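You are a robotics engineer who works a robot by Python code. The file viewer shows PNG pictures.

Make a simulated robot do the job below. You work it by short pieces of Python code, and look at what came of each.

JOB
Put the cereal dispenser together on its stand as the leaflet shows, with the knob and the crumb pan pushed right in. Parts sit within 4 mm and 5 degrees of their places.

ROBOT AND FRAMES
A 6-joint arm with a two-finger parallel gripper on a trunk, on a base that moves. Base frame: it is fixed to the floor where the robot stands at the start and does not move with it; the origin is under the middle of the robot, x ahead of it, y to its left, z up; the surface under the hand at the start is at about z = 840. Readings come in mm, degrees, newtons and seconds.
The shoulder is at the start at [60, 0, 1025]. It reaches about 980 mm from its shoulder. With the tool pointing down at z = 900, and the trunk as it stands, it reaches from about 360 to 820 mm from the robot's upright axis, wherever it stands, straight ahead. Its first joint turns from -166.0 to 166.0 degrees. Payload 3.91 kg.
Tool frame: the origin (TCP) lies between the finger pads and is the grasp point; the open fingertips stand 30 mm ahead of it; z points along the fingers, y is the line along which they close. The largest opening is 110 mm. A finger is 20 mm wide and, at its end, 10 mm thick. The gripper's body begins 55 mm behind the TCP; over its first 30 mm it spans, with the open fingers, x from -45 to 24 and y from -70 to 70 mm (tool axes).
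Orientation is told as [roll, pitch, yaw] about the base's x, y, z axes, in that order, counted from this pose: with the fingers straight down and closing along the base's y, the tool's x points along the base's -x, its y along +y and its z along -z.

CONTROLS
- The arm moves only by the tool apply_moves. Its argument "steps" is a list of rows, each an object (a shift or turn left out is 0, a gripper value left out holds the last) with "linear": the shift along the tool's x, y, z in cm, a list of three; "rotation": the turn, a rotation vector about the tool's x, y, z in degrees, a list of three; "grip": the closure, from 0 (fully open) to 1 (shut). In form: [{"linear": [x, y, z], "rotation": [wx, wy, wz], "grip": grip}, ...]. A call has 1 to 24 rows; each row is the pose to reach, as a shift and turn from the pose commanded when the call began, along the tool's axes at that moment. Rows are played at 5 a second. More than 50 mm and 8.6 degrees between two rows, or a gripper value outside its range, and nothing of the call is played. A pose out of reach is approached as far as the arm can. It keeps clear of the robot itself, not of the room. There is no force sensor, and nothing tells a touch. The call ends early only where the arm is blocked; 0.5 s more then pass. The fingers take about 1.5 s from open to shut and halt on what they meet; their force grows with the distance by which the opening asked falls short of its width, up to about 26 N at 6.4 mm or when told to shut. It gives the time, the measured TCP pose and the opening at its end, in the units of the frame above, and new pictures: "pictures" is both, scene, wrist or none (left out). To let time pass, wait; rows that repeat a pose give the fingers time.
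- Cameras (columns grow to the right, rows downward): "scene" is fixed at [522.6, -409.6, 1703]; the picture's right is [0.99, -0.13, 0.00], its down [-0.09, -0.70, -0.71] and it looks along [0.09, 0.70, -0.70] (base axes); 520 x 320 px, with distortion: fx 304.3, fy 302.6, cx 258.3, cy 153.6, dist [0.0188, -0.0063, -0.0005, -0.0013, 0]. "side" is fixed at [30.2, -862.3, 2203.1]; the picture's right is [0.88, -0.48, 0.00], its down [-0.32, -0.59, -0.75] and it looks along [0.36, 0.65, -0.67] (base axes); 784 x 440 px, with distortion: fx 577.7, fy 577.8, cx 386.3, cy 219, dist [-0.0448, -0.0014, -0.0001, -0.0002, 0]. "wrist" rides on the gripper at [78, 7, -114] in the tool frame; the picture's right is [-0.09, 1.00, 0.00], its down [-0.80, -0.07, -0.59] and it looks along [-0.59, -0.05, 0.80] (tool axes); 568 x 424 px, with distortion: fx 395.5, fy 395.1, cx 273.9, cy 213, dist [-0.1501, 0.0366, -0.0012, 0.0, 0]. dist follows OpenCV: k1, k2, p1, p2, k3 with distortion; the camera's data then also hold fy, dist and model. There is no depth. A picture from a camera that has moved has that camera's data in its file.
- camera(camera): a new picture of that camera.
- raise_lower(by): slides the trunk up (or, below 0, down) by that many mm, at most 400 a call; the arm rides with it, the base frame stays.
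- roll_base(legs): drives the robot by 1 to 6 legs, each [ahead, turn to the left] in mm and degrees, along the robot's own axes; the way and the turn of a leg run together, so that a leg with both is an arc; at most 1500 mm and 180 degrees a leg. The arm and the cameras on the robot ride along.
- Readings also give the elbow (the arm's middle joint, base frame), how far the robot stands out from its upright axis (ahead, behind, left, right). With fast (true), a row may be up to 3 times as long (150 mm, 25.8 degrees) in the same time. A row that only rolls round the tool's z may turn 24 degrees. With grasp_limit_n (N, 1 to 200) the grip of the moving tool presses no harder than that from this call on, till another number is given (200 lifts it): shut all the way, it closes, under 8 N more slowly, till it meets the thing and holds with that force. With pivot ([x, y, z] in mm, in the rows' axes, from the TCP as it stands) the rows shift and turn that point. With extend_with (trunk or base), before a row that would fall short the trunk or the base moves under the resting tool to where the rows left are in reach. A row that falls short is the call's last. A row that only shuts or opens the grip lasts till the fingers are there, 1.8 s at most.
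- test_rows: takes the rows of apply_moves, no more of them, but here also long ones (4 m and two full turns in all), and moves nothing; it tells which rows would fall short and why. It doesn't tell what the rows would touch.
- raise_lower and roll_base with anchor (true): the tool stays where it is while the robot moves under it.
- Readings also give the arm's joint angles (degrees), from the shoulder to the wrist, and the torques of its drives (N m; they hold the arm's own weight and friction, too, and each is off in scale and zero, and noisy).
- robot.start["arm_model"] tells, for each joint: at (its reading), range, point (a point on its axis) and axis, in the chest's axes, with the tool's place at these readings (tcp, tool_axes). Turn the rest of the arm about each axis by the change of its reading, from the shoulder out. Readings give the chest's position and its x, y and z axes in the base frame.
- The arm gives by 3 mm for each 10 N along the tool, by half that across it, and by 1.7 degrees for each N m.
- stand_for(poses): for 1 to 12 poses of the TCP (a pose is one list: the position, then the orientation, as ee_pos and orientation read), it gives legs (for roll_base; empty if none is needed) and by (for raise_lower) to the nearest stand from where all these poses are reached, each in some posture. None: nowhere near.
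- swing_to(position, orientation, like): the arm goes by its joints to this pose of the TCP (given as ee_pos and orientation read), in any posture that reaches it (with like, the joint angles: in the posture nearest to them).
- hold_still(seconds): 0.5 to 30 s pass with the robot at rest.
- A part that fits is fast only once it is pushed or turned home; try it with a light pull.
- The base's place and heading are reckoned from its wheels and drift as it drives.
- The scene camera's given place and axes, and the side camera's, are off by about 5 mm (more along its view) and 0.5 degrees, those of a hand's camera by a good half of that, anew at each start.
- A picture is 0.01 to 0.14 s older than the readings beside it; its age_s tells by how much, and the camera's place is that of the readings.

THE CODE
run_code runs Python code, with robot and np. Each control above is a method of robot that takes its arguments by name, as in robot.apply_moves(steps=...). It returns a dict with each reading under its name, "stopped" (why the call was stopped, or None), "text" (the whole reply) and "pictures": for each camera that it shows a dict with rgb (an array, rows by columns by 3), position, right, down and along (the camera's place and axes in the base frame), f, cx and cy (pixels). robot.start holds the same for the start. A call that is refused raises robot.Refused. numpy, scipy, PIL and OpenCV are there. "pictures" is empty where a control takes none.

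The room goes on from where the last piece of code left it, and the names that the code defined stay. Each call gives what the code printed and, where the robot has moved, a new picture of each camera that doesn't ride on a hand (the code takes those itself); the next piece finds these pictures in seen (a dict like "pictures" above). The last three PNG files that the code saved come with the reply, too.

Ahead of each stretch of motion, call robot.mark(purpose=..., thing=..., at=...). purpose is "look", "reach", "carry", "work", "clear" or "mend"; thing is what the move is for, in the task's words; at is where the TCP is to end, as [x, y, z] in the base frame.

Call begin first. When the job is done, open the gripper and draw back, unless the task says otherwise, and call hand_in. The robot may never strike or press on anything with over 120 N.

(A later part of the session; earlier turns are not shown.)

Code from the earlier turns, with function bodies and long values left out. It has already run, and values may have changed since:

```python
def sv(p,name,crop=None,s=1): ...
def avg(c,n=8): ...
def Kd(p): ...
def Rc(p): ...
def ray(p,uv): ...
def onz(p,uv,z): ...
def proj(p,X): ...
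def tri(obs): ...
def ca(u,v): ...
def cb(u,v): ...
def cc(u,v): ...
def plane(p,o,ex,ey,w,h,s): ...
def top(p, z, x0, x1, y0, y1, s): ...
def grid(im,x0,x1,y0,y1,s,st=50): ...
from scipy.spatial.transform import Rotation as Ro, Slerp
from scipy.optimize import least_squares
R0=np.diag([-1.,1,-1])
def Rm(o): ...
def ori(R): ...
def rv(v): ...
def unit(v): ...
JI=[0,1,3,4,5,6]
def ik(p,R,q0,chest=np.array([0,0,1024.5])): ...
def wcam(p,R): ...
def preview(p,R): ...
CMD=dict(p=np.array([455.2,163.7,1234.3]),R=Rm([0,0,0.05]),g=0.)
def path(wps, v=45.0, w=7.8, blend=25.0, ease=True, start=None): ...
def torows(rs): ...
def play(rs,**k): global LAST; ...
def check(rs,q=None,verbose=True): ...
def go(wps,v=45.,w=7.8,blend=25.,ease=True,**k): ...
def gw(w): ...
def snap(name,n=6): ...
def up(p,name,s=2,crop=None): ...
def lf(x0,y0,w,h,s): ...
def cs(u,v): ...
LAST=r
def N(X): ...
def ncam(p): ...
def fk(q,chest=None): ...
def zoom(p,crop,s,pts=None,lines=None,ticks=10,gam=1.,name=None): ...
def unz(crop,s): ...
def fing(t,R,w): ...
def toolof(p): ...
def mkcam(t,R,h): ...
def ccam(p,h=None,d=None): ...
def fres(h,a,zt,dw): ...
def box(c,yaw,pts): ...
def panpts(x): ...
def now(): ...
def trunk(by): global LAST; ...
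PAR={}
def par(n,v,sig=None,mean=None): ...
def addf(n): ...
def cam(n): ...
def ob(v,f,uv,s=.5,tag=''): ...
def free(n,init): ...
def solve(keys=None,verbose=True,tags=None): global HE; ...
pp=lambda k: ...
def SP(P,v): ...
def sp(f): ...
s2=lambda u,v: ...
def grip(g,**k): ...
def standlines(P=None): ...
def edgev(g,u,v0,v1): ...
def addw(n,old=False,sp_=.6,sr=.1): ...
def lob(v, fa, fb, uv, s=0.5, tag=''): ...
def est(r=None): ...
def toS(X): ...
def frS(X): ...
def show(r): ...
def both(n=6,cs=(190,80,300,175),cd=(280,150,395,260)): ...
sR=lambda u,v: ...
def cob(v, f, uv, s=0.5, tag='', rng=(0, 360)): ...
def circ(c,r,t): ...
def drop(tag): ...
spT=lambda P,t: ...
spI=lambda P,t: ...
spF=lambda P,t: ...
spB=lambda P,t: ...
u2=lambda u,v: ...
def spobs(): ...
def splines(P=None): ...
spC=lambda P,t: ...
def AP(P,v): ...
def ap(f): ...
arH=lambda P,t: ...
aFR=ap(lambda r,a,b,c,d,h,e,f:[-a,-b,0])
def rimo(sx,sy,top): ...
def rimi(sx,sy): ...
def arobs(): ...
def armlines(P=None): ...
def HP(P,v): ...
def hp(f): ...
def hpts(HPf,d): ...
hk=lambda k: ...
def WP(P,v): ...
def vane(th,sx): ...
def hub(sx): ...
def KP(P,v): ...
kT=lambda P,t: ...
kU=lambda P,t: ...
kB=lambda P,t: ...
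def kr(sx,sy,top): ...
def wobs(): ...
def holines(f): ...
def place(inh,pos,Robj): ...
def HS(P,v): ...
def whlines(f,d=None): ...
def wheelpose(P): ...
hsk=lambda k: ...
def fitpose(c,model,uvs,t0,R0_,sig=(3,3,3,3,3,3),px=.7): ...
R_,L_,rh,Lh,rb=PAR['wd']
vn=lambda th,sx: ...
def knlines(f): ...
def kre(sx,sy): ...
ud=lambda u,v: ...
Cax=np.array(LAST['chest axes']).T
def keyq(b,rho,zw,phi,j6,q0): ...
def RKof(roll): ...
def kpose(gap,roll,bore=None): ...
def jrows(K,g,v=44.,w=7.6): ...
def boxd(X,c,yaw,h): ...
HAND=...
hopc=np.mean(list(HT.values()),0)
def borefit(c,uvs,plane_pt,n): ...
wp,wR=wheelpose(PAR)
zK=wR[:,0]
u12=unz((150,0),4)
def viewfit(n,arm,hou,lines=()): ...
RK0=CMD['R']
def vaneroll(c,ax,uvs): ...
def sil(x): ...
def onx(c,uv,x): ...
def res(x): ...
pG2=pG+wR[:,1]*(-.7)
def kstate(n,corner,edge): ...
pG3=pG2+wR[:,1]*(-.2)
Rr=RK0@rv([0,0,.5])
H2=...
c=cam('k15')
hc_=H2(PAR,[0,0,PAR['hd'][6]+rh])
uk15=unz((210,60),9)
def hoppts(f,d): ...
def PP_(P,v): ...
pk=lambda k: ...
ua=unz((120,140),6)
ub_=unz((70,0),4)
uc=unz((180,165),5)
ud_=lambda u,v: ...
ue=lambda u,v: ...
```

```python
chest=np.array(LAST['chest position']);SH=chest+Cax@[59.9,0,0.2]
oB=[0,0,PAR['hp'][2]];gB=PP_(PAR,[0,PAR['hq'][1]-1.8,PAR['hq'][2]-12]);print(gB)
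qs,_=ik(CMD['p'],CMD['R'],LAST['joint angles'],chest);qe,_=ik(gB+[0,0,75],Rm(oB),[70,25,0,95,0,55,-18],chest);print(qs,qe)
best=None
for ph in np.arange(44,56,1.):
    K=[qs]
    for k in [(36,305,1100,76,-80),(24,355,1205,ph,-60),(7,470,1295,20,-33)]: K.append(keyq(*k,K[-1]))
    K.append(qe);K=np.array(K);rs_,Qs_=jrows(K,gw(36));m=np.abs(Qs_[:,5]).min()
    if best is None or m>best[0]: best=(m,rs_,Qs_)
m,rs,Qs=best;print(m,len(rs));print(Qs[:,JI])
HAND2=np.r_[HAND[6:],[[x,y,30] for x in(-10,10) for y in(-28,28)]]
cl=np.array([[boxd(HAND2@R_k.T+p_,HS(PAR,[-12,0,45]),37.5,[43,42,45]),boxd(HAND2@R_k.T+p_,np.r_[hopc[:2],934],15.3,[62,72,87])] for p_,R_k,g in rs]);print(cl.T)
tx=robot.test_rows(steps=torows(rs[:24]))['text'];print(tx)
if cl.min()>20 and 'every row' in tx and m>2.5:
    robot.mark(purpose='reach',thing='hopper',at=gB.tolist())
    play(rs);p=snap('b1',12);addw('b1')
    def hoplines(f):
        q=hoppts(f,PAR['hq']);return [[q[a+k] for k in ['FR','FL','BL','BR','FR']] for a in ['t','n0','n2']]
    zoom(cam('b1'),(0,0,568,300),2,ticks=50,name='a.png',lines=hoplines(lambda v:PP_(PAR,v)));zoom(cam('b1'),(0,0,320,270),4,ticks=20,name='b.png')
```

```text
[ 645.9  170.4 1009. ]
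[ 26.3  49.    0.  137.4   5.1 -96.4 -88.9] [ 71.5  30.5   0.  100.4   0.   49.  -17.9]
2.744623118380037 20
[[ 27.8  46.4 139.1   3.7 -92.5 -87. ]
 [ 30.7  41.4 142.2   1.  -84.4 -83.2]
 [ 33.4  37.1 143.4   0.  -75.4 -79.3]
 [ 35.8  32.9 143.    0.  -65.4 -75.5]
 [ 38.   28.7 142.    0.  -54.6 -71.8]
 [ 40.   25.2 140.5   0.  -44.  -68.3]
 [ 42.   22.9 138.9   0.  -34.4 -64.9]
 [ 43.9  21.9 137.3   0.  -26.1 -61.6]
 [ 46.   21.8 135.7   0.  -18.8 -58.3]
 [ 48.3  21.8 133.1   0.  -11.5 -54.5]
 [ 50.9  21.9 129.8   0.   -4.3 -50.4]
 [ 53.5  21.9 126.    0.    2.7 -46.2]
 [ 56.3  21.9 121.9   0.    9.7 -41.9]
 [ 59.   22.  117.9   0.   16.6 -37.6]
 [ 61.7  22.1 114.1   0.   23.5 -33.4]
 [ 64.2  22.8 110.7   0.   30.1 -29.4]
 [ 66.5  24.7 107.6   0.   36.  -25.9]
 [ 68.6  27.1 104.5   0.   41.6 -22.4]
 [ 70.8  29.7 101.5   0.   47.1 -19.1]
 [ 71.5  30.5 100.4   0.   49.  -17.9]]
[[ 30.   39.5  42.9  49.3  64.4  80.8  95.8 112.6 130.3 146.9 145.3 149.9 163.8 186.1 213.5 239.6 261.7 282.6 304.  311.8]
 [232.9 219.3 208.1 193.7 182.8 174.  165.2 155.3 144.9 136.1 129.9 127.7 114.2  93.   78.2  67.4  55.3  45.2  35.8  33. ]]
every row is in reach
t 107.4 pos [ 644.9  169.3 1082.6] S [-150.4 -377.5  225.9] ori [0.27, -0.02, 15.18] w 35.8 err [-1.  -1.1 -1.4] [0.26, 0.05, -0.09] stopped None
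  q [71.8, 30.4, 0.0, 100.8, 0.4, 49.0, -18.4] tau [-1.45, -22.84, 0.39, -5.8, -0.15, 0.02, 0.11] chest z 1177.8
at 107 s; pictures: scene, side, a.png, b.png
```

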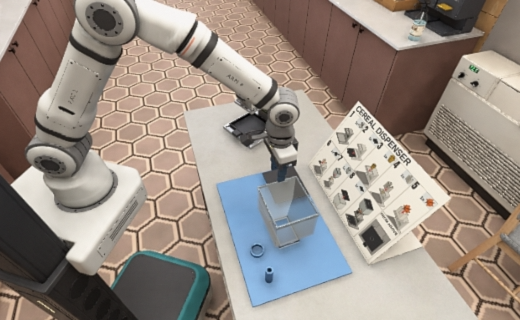

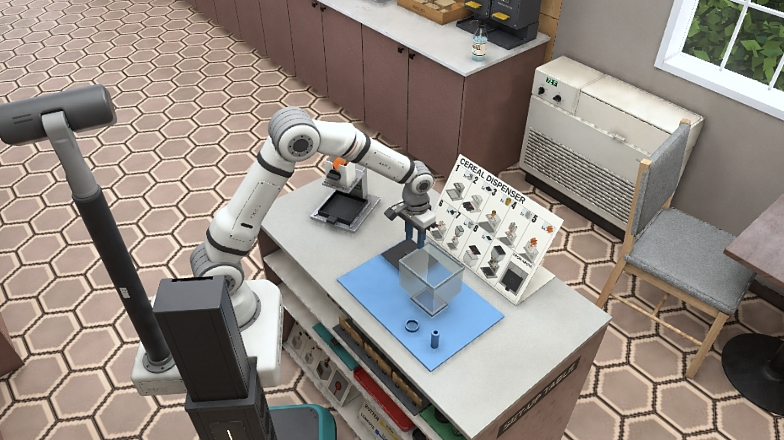

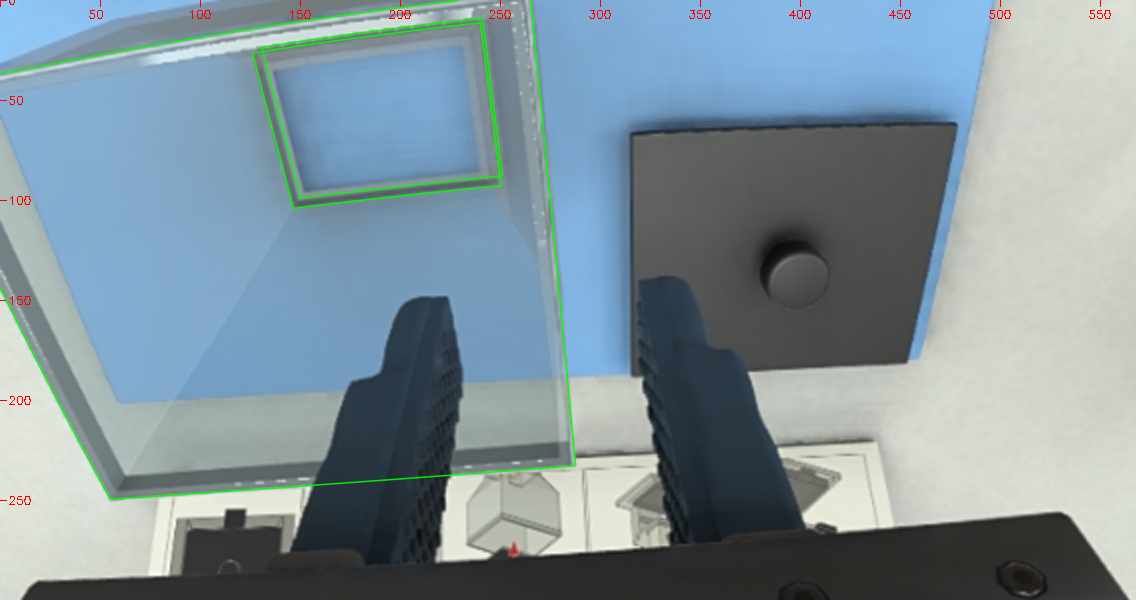

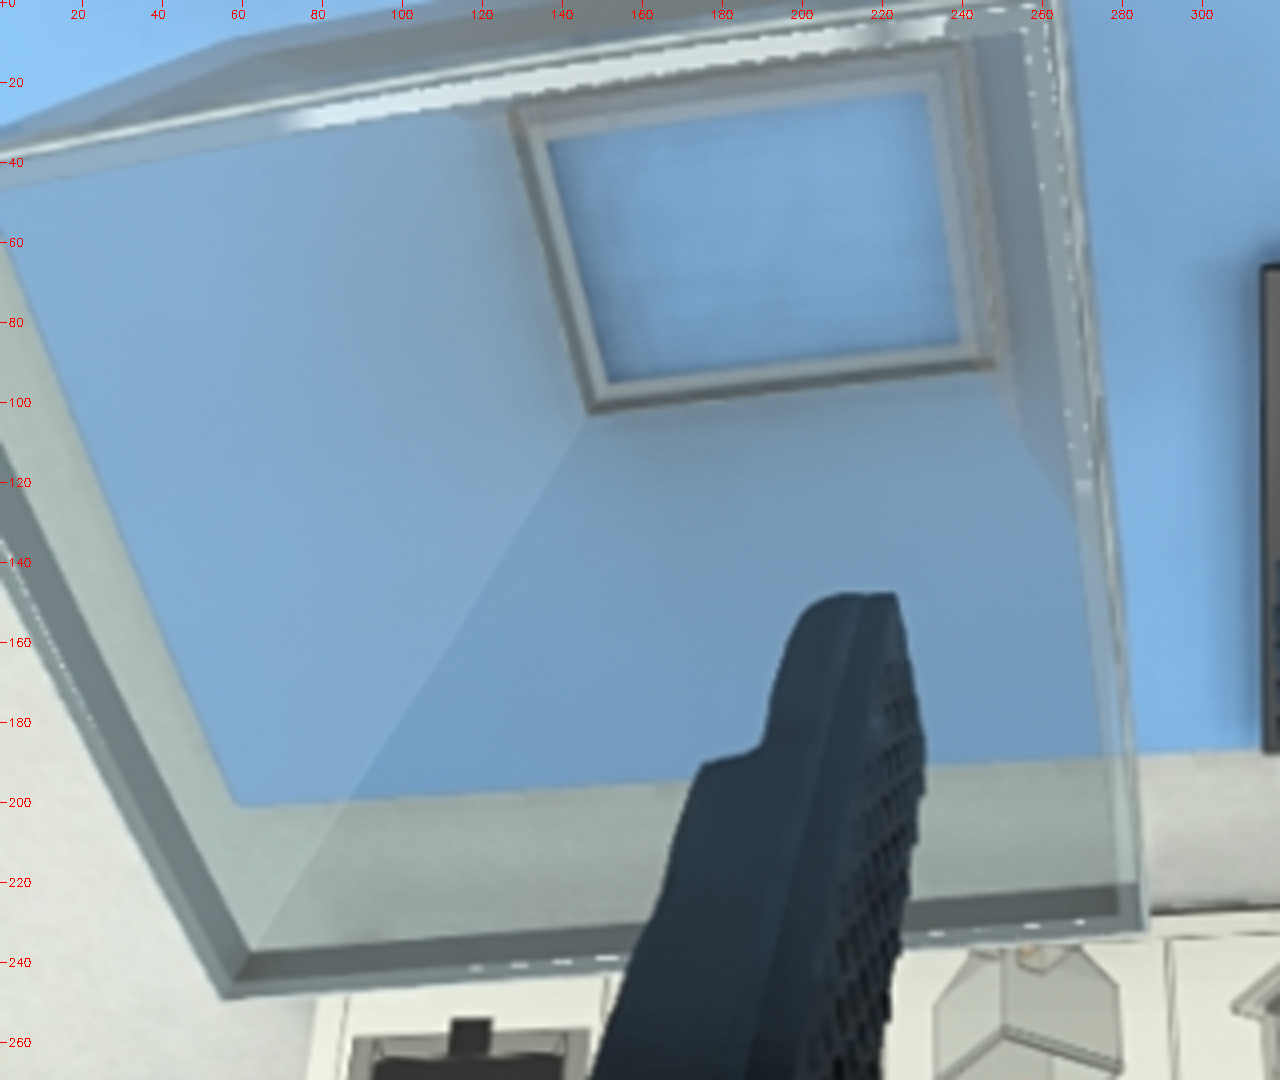

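```python
ub1=unz((0,0),4)
par('hl',[26,39,12],[5,5,2])
def ledge(f,d): return {k:f([sx*d[0],sy*d[1],d[2]]) for k,(sx,sy) in dict(FR=(-1,-1),FL=(-1,1),BL=(1,1),BR=(1,-1)).items()}
for k,uv in [('tBR',(221,999)),('tBL',(1149,931)),('n2BR',(586,415)),('n2BL',(998,369))]: ob('b1',pk(k),ub1(*uv),.6,'hp:'+k)
for k,uv in dict(FR=(548,140),FL=(929,91),BL=(958,342),BR=(610,382)).items(): ob('b1',(lambda k:lambda P:ledge(lambda v:PP_(P,v),P['hl'])[k])(k),ub1(*uv),.6,'hp:l'+k)
lob('b1',pk('tFL'),pk('tBL'),[ub1(1066,30)],.6,'hp:l');lob('b1',pk('tFR'),pk('tBR'),[ub1(3,565)],.8,'hp:l')
solve(['hp','hq','hl','v_b1'],tags=['hp'])
tb,Rb=cam('b1')['tool'];off=tb-CMD['p'];print(off)
oB=[0,0,PAR['hp'][2]];gB=PP_(PAR,[0,PAR['hq'][1]-2,PAR['hq'][2]-12])
go([(gB-off*.7,oB,gw(20))],v=22)
p=snap('b2',8);addw('b2')
grip(1.)
p=snap('b3',12);addw('b3')
zoom(cam('b2'),(0,0,568,300),2,ticks=50,name='a.png',lines=hoplines(lambda v:PP_(PAR,v)));zoom(cam('b3'),(40,0,340,270),4,ticks=20,name='b.png');
```

```text
hp [664.1, 103.84, 15.2] +- [0.2, 0.2, 0.1]
hq [60.94, 70.78, 172.98, 33.43, 46.39, 5.84, 12.69] +- [0.3, 0.2, 0.5, 0.2, 0.2, 0.5, 0.3]
hl [25.89, 38.82, 13.76] +- [0.3, 0.3, 1.1]
v_b1 [-0.15, -0.13, 0.3, 0.06, 0.02, 0.03] +- 
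  big start hp:tFR [-1.8 -0.6]
rms 0.73
[-1.2 -1.3 -1.1]
t 109.3 pos [ 645.9  171.4 1008.8] S [-148.3 -376.4  152.1] ori [-0.1, 0.25, 15.17] w 19.9 err [-0.9  0.3 -0.8] [-0.16, 0.21, -0.03] stopped None
  q [71.4, 37.4, 0.0, 102.3, -0.3, 40.5, -17.5] tau [-0.61, -23.4, 0.5, -4.96, -0.03, -0.03, 0.06] chest z 1177.8
t 109.8 pos [ 646.1  171.2 1008.8] S [-148.3 -376.7  152.1] ori [-0.09, 0.24, 15.17] w 2.8 err [-0.8  0.1 -0.8] [-0.15, 0.21, -0.02] stopped None
  q [71.4, 37.5, 0.0, 102.3, -0.3, 40.5, -17.5] tau [-0.46, -23.58, 0.17, -4.37, 0.23, 0.1, 0.05] chest z 1177.8
at 110 s; pictures: scene, side, a.png, b.png
```

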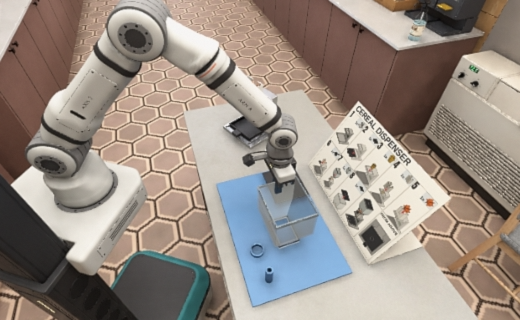

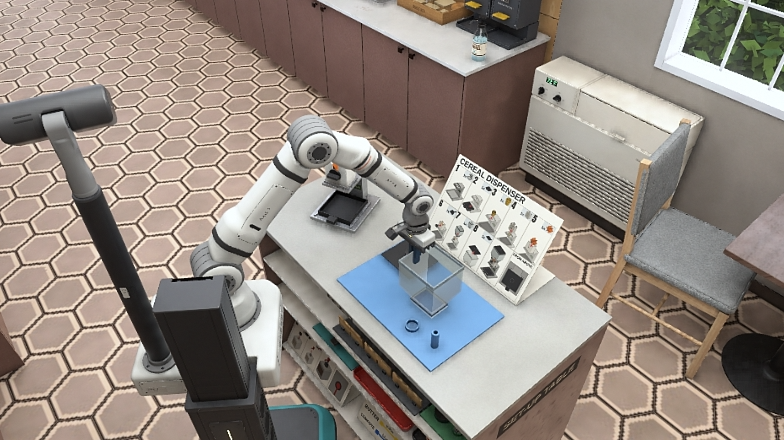

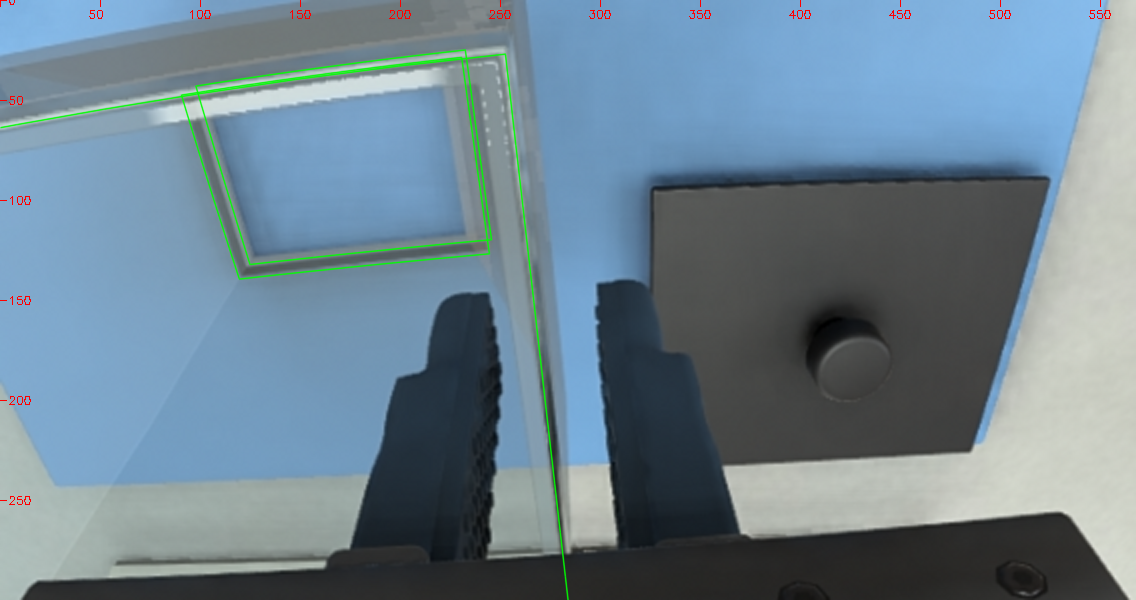

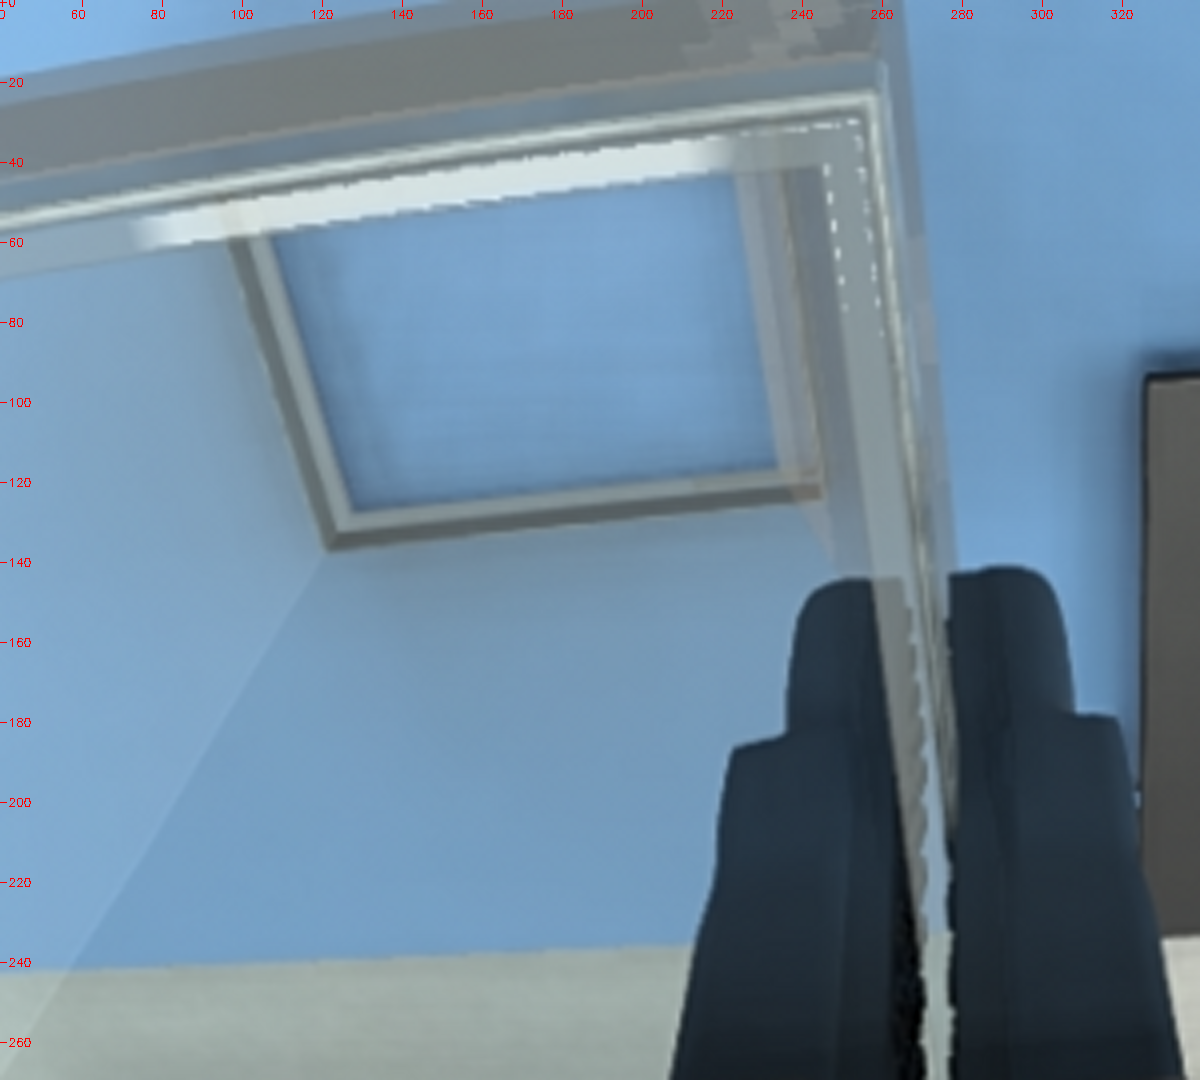

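```python
robot.mark(purpose='carry',thing='hopper',at=HS(PAR,[0,69,240]).tolist())
go([(CMD['p']+[0,2,35],None)],v=14)
p=snap('b4',12);addw('b4')
zoom(cam('b4'),(40,0,340,270),4,ticks=20,name='b.png');
```

```text
t 111.0 pos [ 648.2  173.8 1044.5] S [-145.  -375.9  187.9] ori [-0.03, 0.0, 15.09] w 2.8 err [ 1.3  0.8 -0.1] [-0.03, -0.0, -0.11] stopped None
  q [71.1, 34.0, 0.0, 101.6, 0.1, 44.4, -17.5] tau [-1.02, -25.03, 0.14, -6.38, -0.12, -0.13, 0.04] chest z 1177.7
at 111 s; pictures: scene, side, b.png
```

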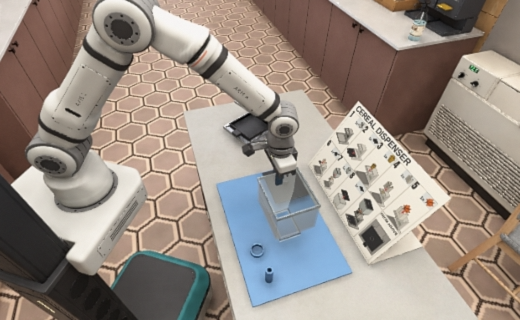

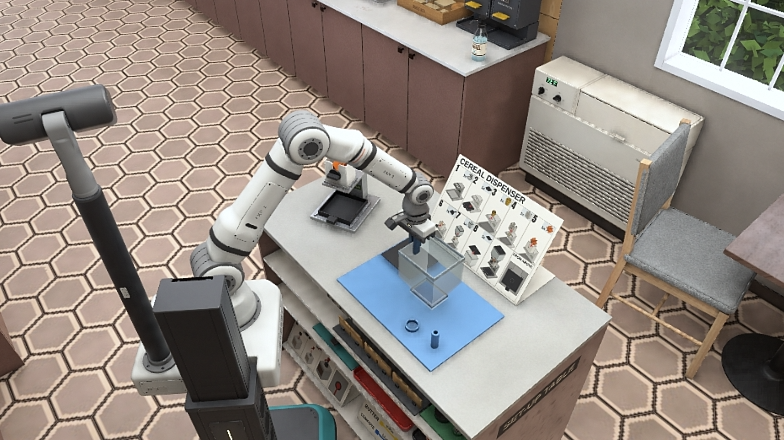

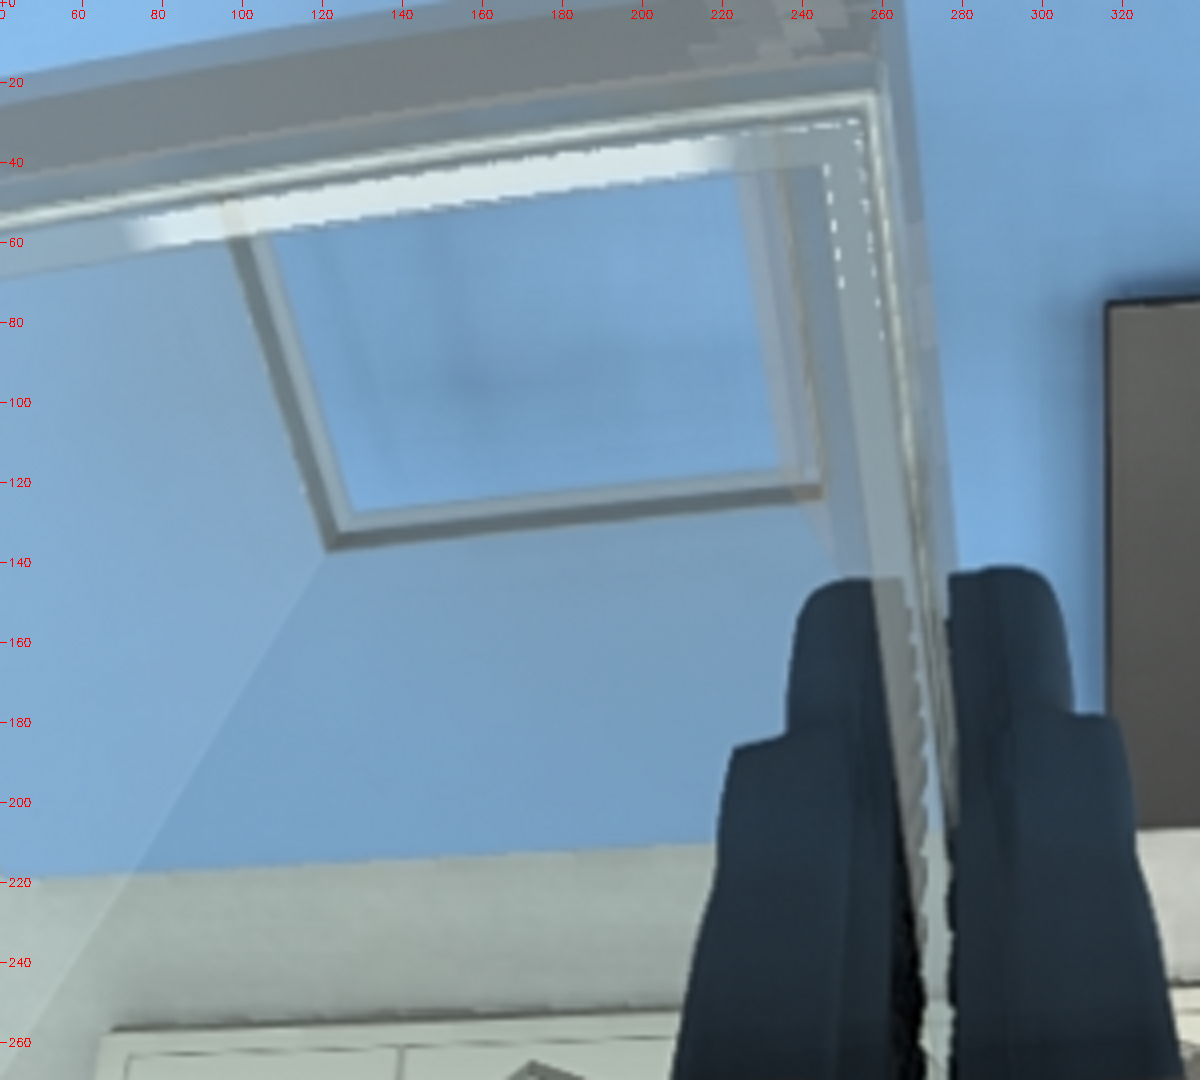

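```python
ub4=unz((40,0),4)
q=hoppts(lambda v:np.array(v,float),PAR['hq']);lq=ledge(lambda v:np.array(v,float),PAR['hl'])
hopM=[lq['BR'],lq['BL'],q['n2BR'],q['n2BL'],q['tFL']];hopU=[ub4(*x) for x in [(354,513),(779,468),(325,552),(824,498),(878,90)]]
t3,R3=cam('b3')['tool']
th_,Rh_=fitpose(cam('b3'),hopM,hopU,PP_(PAR,[0,0,0]),rv([0,0,PAR['hp'][2]]),sig=(1.5,1.5,.5,.3,.3,.5))
hpT=(R3.T@(th_-t3),R3.T@Rh_);print(hpT[0],np.degrees(Ro.from_matrix(hpT[1]@R0).as_rotvec()))
PAR['hs']=np.array([1.2,-.3,.2,-.2])
def hopseat(P): return HS(P,[0,0,P['hd'][2]-10.7]),rv([0,0,P['st'][3]+P['hs'][3]])
tB,RB=place(hpT,*hopseat(PAR));print(tB,ori(RB))
rs=path([([640,250,1150],[0,0,18]),([600,480,1285],[0,0,30]),(tB+[0,0,58],RB),(tB+[0,0,31],RB)],v=40,blend=45);check(rs)
HP8=np.array([q[a+k] for a in ['n0','t'] for k in ['FR','FL','BL','BR']]+[[sx*61,sy*71,70] for sx in(-1,1) for sy in(-1,1)])
print([round(boxd((HP8@hpT[1].T+hpT[0])@R_k.T+p_,HS(PAR,[-12,0,45]),37.5,[43,42,45])) for p_,R_k,g in rs],[round(((HP8@hpT[1].T+hpT[0])@R_k.T+p_)[:,2].min()) for p_,R_k,g in rs])
play(rs)
p=snap('b5',16);addw('b5')
t5,R5=cam('b5')['tool'];inh=lambda t,R:(lambda v:t+R@(hpT[0]+hpT[1]@np.array(v,float)))
zoom(cam('b5'),(60,0,290,160),5,ticks=20,name='a.png',lines=holines(lambda v:HS(PAR,v))[:1]+hoplines(inh(t5,R5))[1:]);zoom(cam('b5'),(70,0,270,150),6,ticks=20,name='b.png')
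a,b=both(12);sv(np.hstack([zoom(a,(220,30,290,120),8),zoom(b,(305,105,375,195),8)]),'c.png')
```

```text
fit [-0.82, 1.35, -0.21, -0.08, 0.08, 0.13] +- [0.3 0.3 0.5 0.1 0.1 0.2] res 0.77
[  0.4 -68.1 161.2] [-0.  -0.2 -0.1]
[ 554.8  662.9 1230.3] [-0.   0.2 37.5]
17 rows; qmin [ 22.7  22.2  57.3  -0.   46.1 -16.7   0. ] qmax [ 70.   38.1 101.4   0.   85.8   8.8   0. ] maxstep [3.6 3.4 5.5 0.  3.9 2.  0. ] end [22.7 38.1 58.2  0.  83.9  8.8  0. ]
[360, 337, 314, 288, 256, 223, 193, 167, 145, 116, 90, 63, 46, 46, 45, 30, 20] [899, 931, 962, 989, 1011, 1030, 1050, 1069, 1089, 1108, 1121, 1124, 1125, 1126, 1125, 1110, 1100]
t 115.2 pos [ 554.7  661.9 1260.6] S [ 80.4  67.  403.9] ori [-0.1, 0.38, 37.53] w 2.8 err [-0.1 -1.  -0.6] [-0.19, 0.11, 0.06] stopped None
  q [22.7, 37.9, 0.0, 58.5, -0.1, 84.0, 8.6] tau [0.32, -29.7, 0.47, -7.64, -0.28, 0.2, -0.02] chest z 1177.7
at 115 s; pictures: scene, side, a.png, b.png, c.png
```

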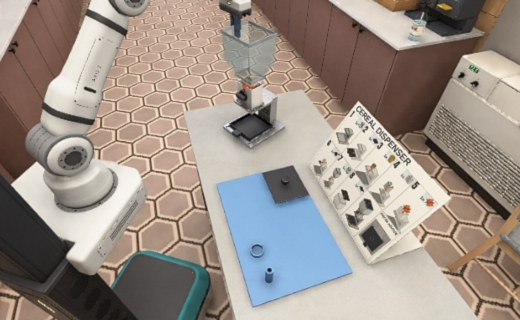

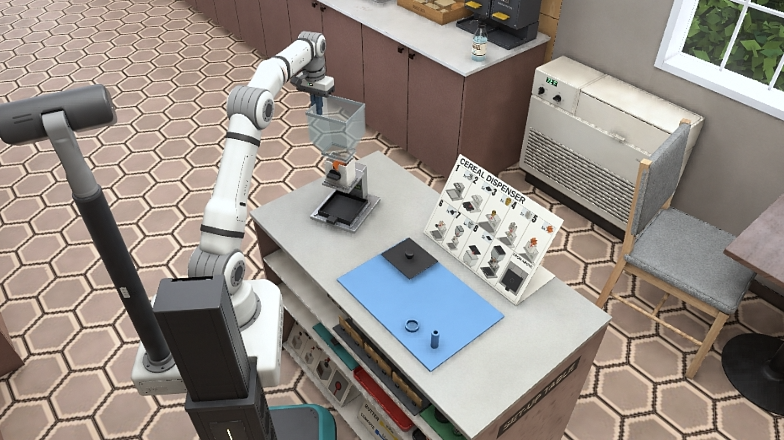

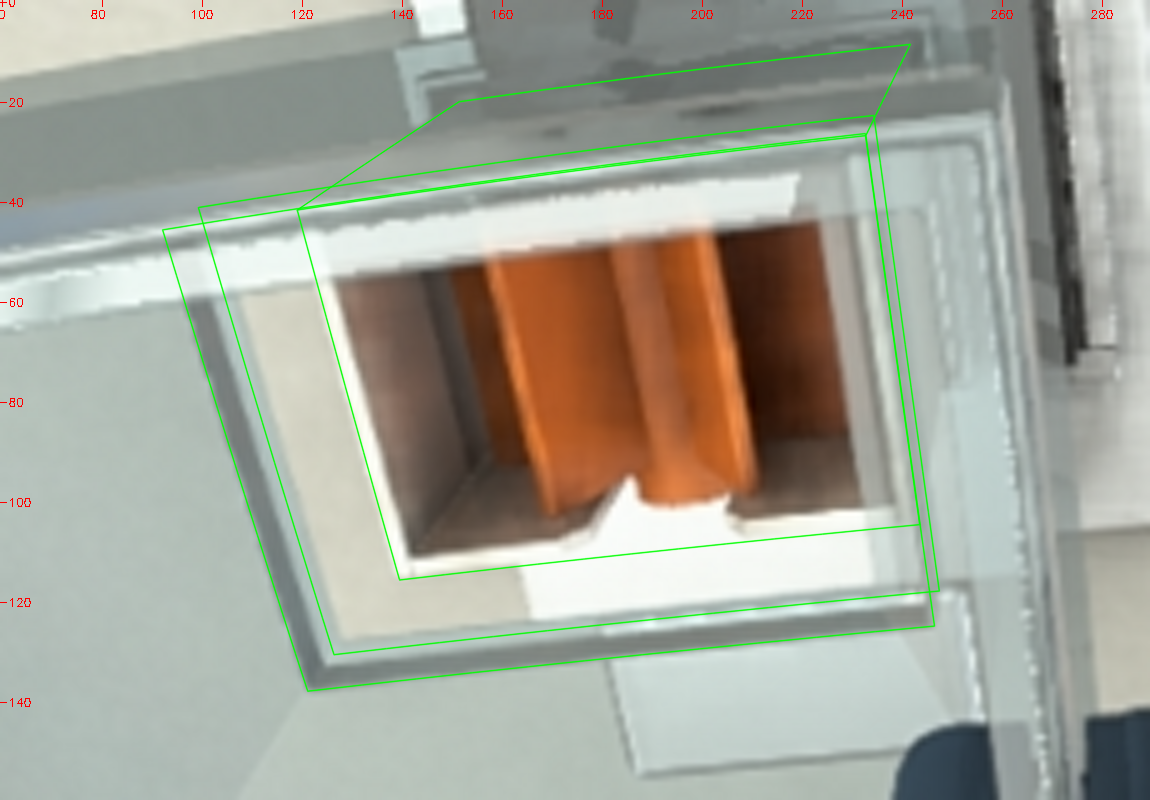

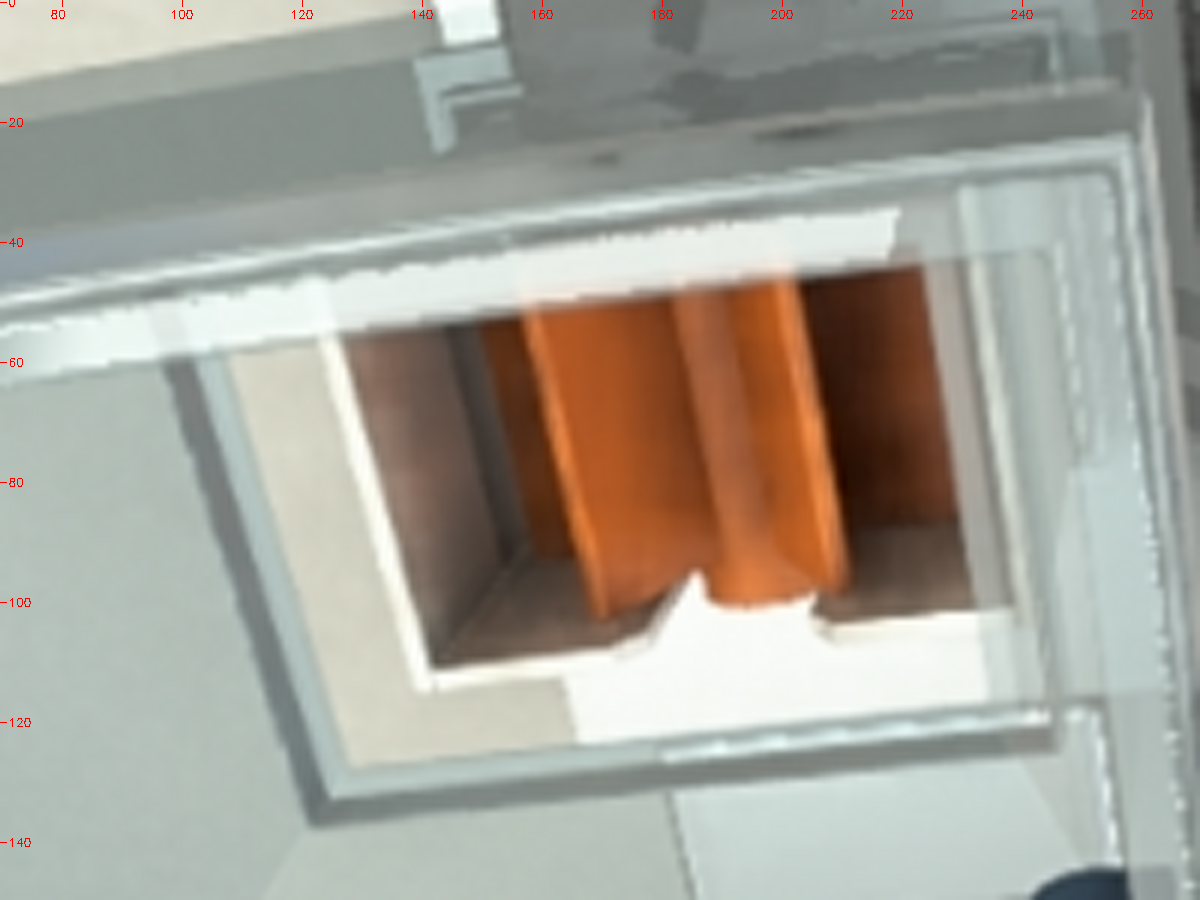

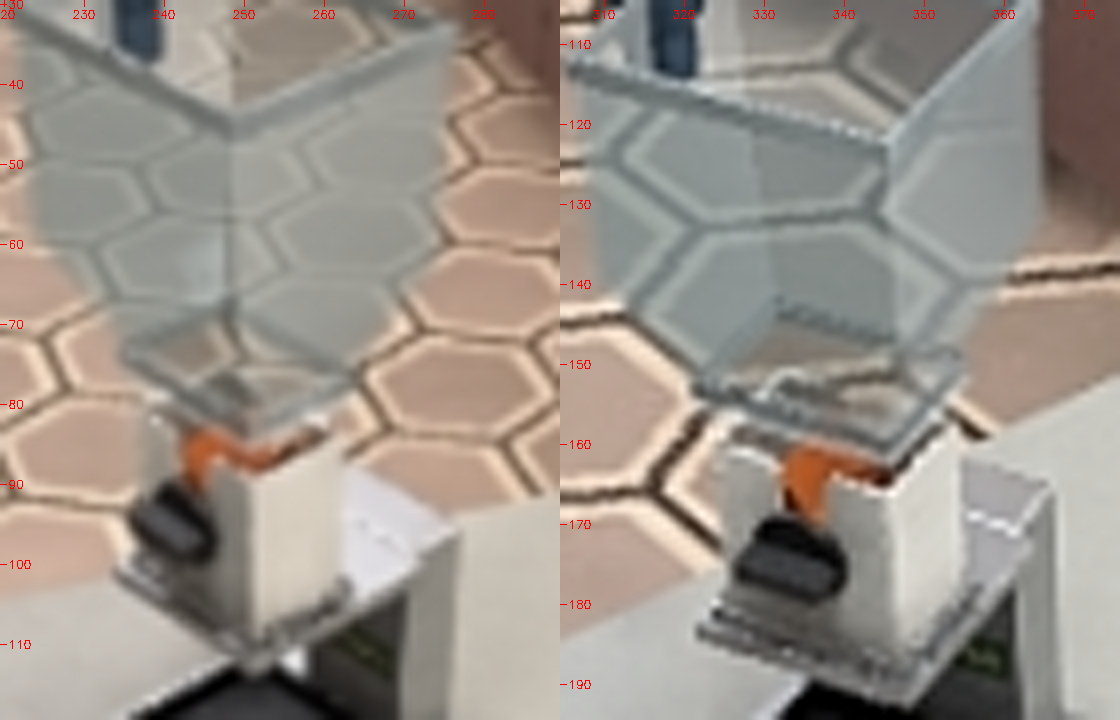

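```python
ub6_=unz((70,0),6);c=cam('b5');t5,R5=c['tool']
hq_=hpts(lambda v:np.array(v,float),PAR['hd'])
def res(x):
    f=lambda v:HS(PAR,np.array(v,float)@rv([0,0,x[3]]).T+x[:3])
    o=[proj(c,f(hq_['FR']))-ub6_(417,694),proj(c,f(hq_['iFR']))-ub6_(432,667)]
    for a_,b_,uv in [('iFR','iFL',(970,610)),('iFR','iFL',(600,648)),('NR','FR',(321,345)),('iNR','iFR',(345,335)),('iNL','iFL',(957,200)),('NL','FL',(974,200))]:
        A_,B_=proj(c,f(hq_[a_]*.5+hq_[b_]*.5)),None
        L_2=proj(c,f(np.linspace(hq_[a_],hq_[b_],600)));i=np.clip(np.linalg.norm(L_2-ub6_(*uv),axis=1).argmin(),1,598);d_=unit(L_2[i+1]-L_2[i-1]);e_=L_2[i]-ub6_(*uv);o.append([e_[0]*d_[1]-e_[1]*d_[0]])
    return np.r_[np.concatenate(o)/.5,x/[2,2,.6,.5]]
s=least_squares(res,np.zeros(4));print(s.x.round(2).tolist(),s.fun)
seat=HS(PAR,np.array([0,0,PAR['hd'][2]-10.7])+s.x[:3]);Rseat=rv([0,0,PAR['st'][3]+PAR['hs'][3]+s.x[3]])
tB,RB=place(hpT,seat,Rseat);dR=RB@R5.T;dr=np.degrees(Ro.from_matrix(dR).as_rotvec())
print('TCP shift',(tB-t5)@Rseat,'turn',dr@Rseat,'neck shift',(seat-inh(t5,R5)([0,0,0]))@Rseat)
```

```text
[-0.42, -0.38, -0.49, 0.09] [-0.  -0.7 -0.   0.6  0.2 -0.4 -0.4 -1.5 -0.4  2.2 -0.2 -0.2 -0.8  0.2]
TCP shift [  0.1   0.4 -30.8] turn [ 0.1 -0.2  0. ] neck shift [  0.8   0.6 -31. ]
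at 115 s; pictures: none, as the robot has not moved
```

```python
d=tB-t5;pB=CMD['p']+[d[0],d[1],0];RBc=rv(dr*.8)@CMD['R'];zB=CMD['p'][2]+d[2]
play([(pB+[0,0,-dz],RBc,1.) for dz in [4,10,15,17]])
p=snap('b6',12);addw('b6');t5,R5=cam('b6')['tool']
PAR['hs']=PAR['hs']+np.r_[s.x[0],s.x[1],0,s.x[3]]
zoom(cam('b6'),(70,0,270,150),6,ticks=20,name='a.png',lines=holines(lambda v:HS(PAR,v))[:1]);zoom(cam('b6'),(70,0,270,150),6,ticks=20,name='b.png')
print((seat-inh(t5,R5)([0,0,0]))@Rseat)
```

```text
t 116.5 pos [ 554.6  662.7 1243.8] S [ 80.9  67.6 387.2] ori [-0.05, -0.02, 37.67] w 2.8 err [-0.  -0.6 -0.4] [-0.07, -0.08, 0.17] stopped None
  q [22.6, 37.8, 0.0, 61.2, 0.0, 81.0, 8.7] tau [-0.68, -29.04, 0.23, -7.4, -0.34, 0.02, -0.02] chest z 1177.8
[ -0.9  -0.2 -14.1]
at 116 s; pictures: scene, side, a.png, b.png
```

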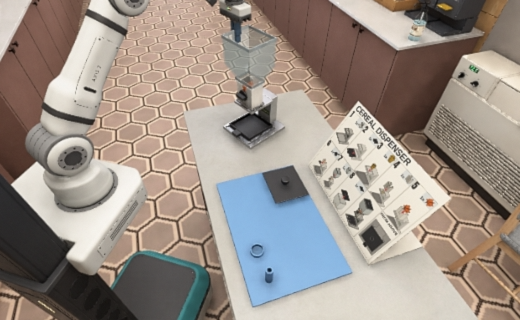

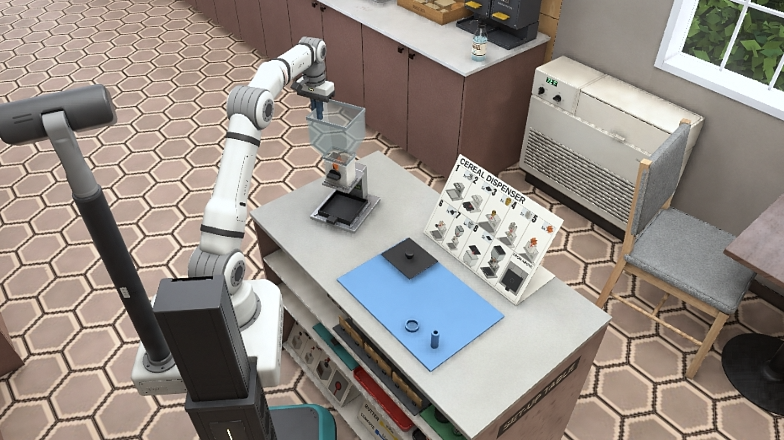

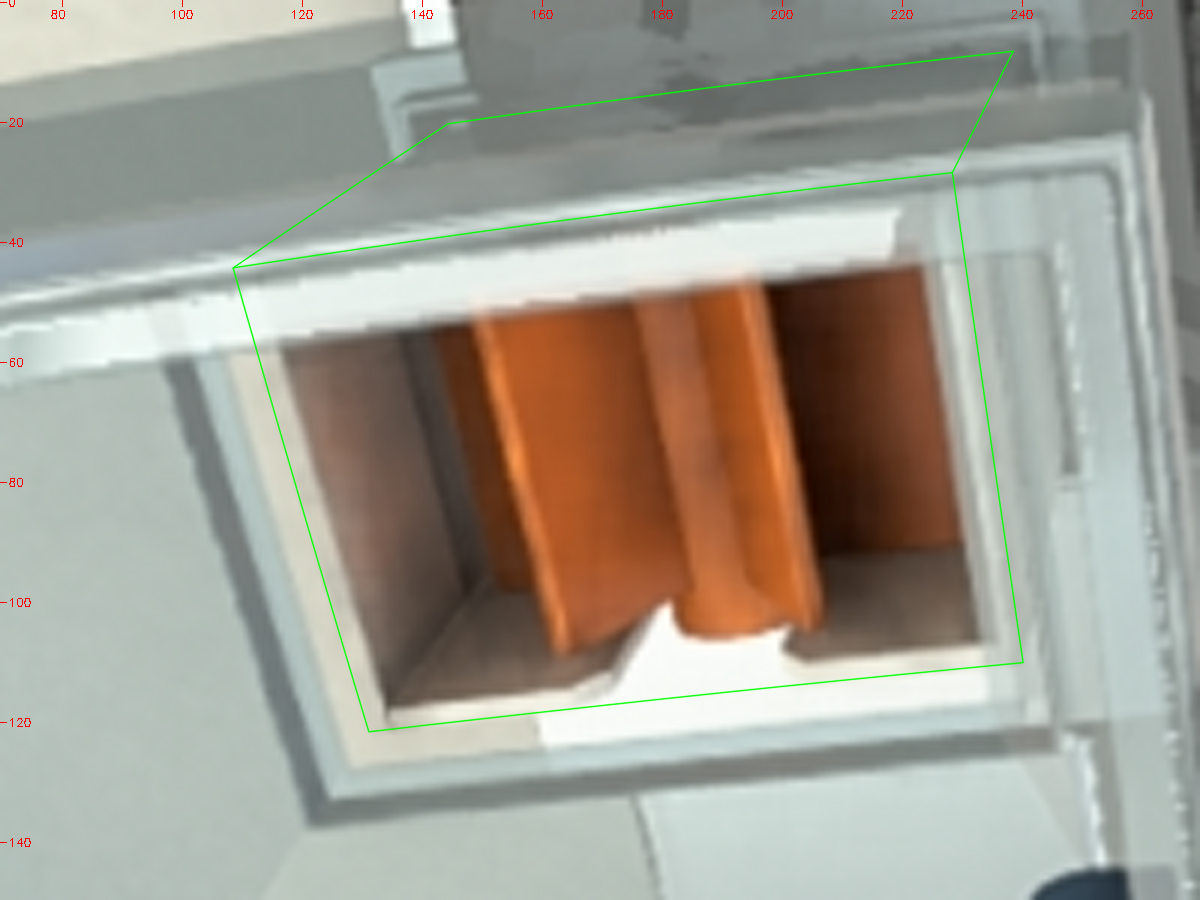

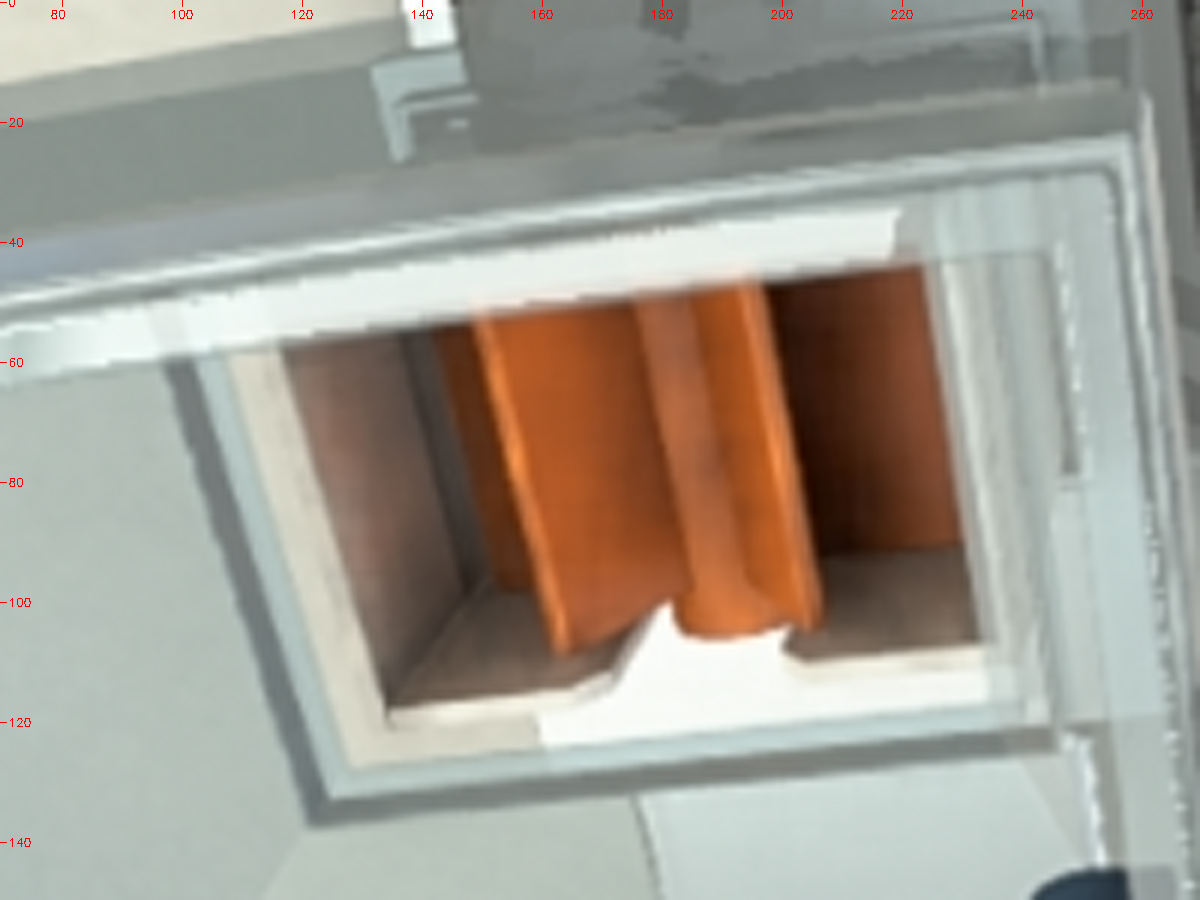

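```python
print(proj(cam('b6'),HS(PAR,hq_['iFR'])),ub6_(388,711))
pB=pB+Rseat@[-.5,-.1,0]
play([(np.r_[pB[:2],zB+dz],RBc,1.) for dz in [11.5,8.5,5.5,2.5,0,-1.5]])
p=snap('b7',12);addw('b7');t5,R5=cam('b7')['tool']
zoom(cam('b7'),(70,0,270,150),6,ticks=20,name='b.png');print((seat-inh(t5,R5)([0,0,0]))@Rseat)
a,b=both(12);sv(np.hstack([zoom(a,(220,30,290,120),8),zoom(b,(305,105,375,195),8)]),'c.png')
```

```text
[133.5 117.5] (134.25, 118.08333333333333)
t 117.9 pos [ 553.3  663.1 1229. ] S [ 80.   68.8 372.3] ori [0.01, -0.04, 37.64] w 2.8 err [-1.1  0.2  0. ] [-0.02, -0.06, 0.14] stopped None
  q [22.6, 37.9, 0.0, 63.4, 0.0, 78.7, 8.7] tau [-0.9, -29.65, -0.14, -7.64, -0.33, 0.07, 0.1] chest z 1177.7
[-0.1 -1.5  0.8]
at 118 s; pictures: scene, side, b.png, c.png
```

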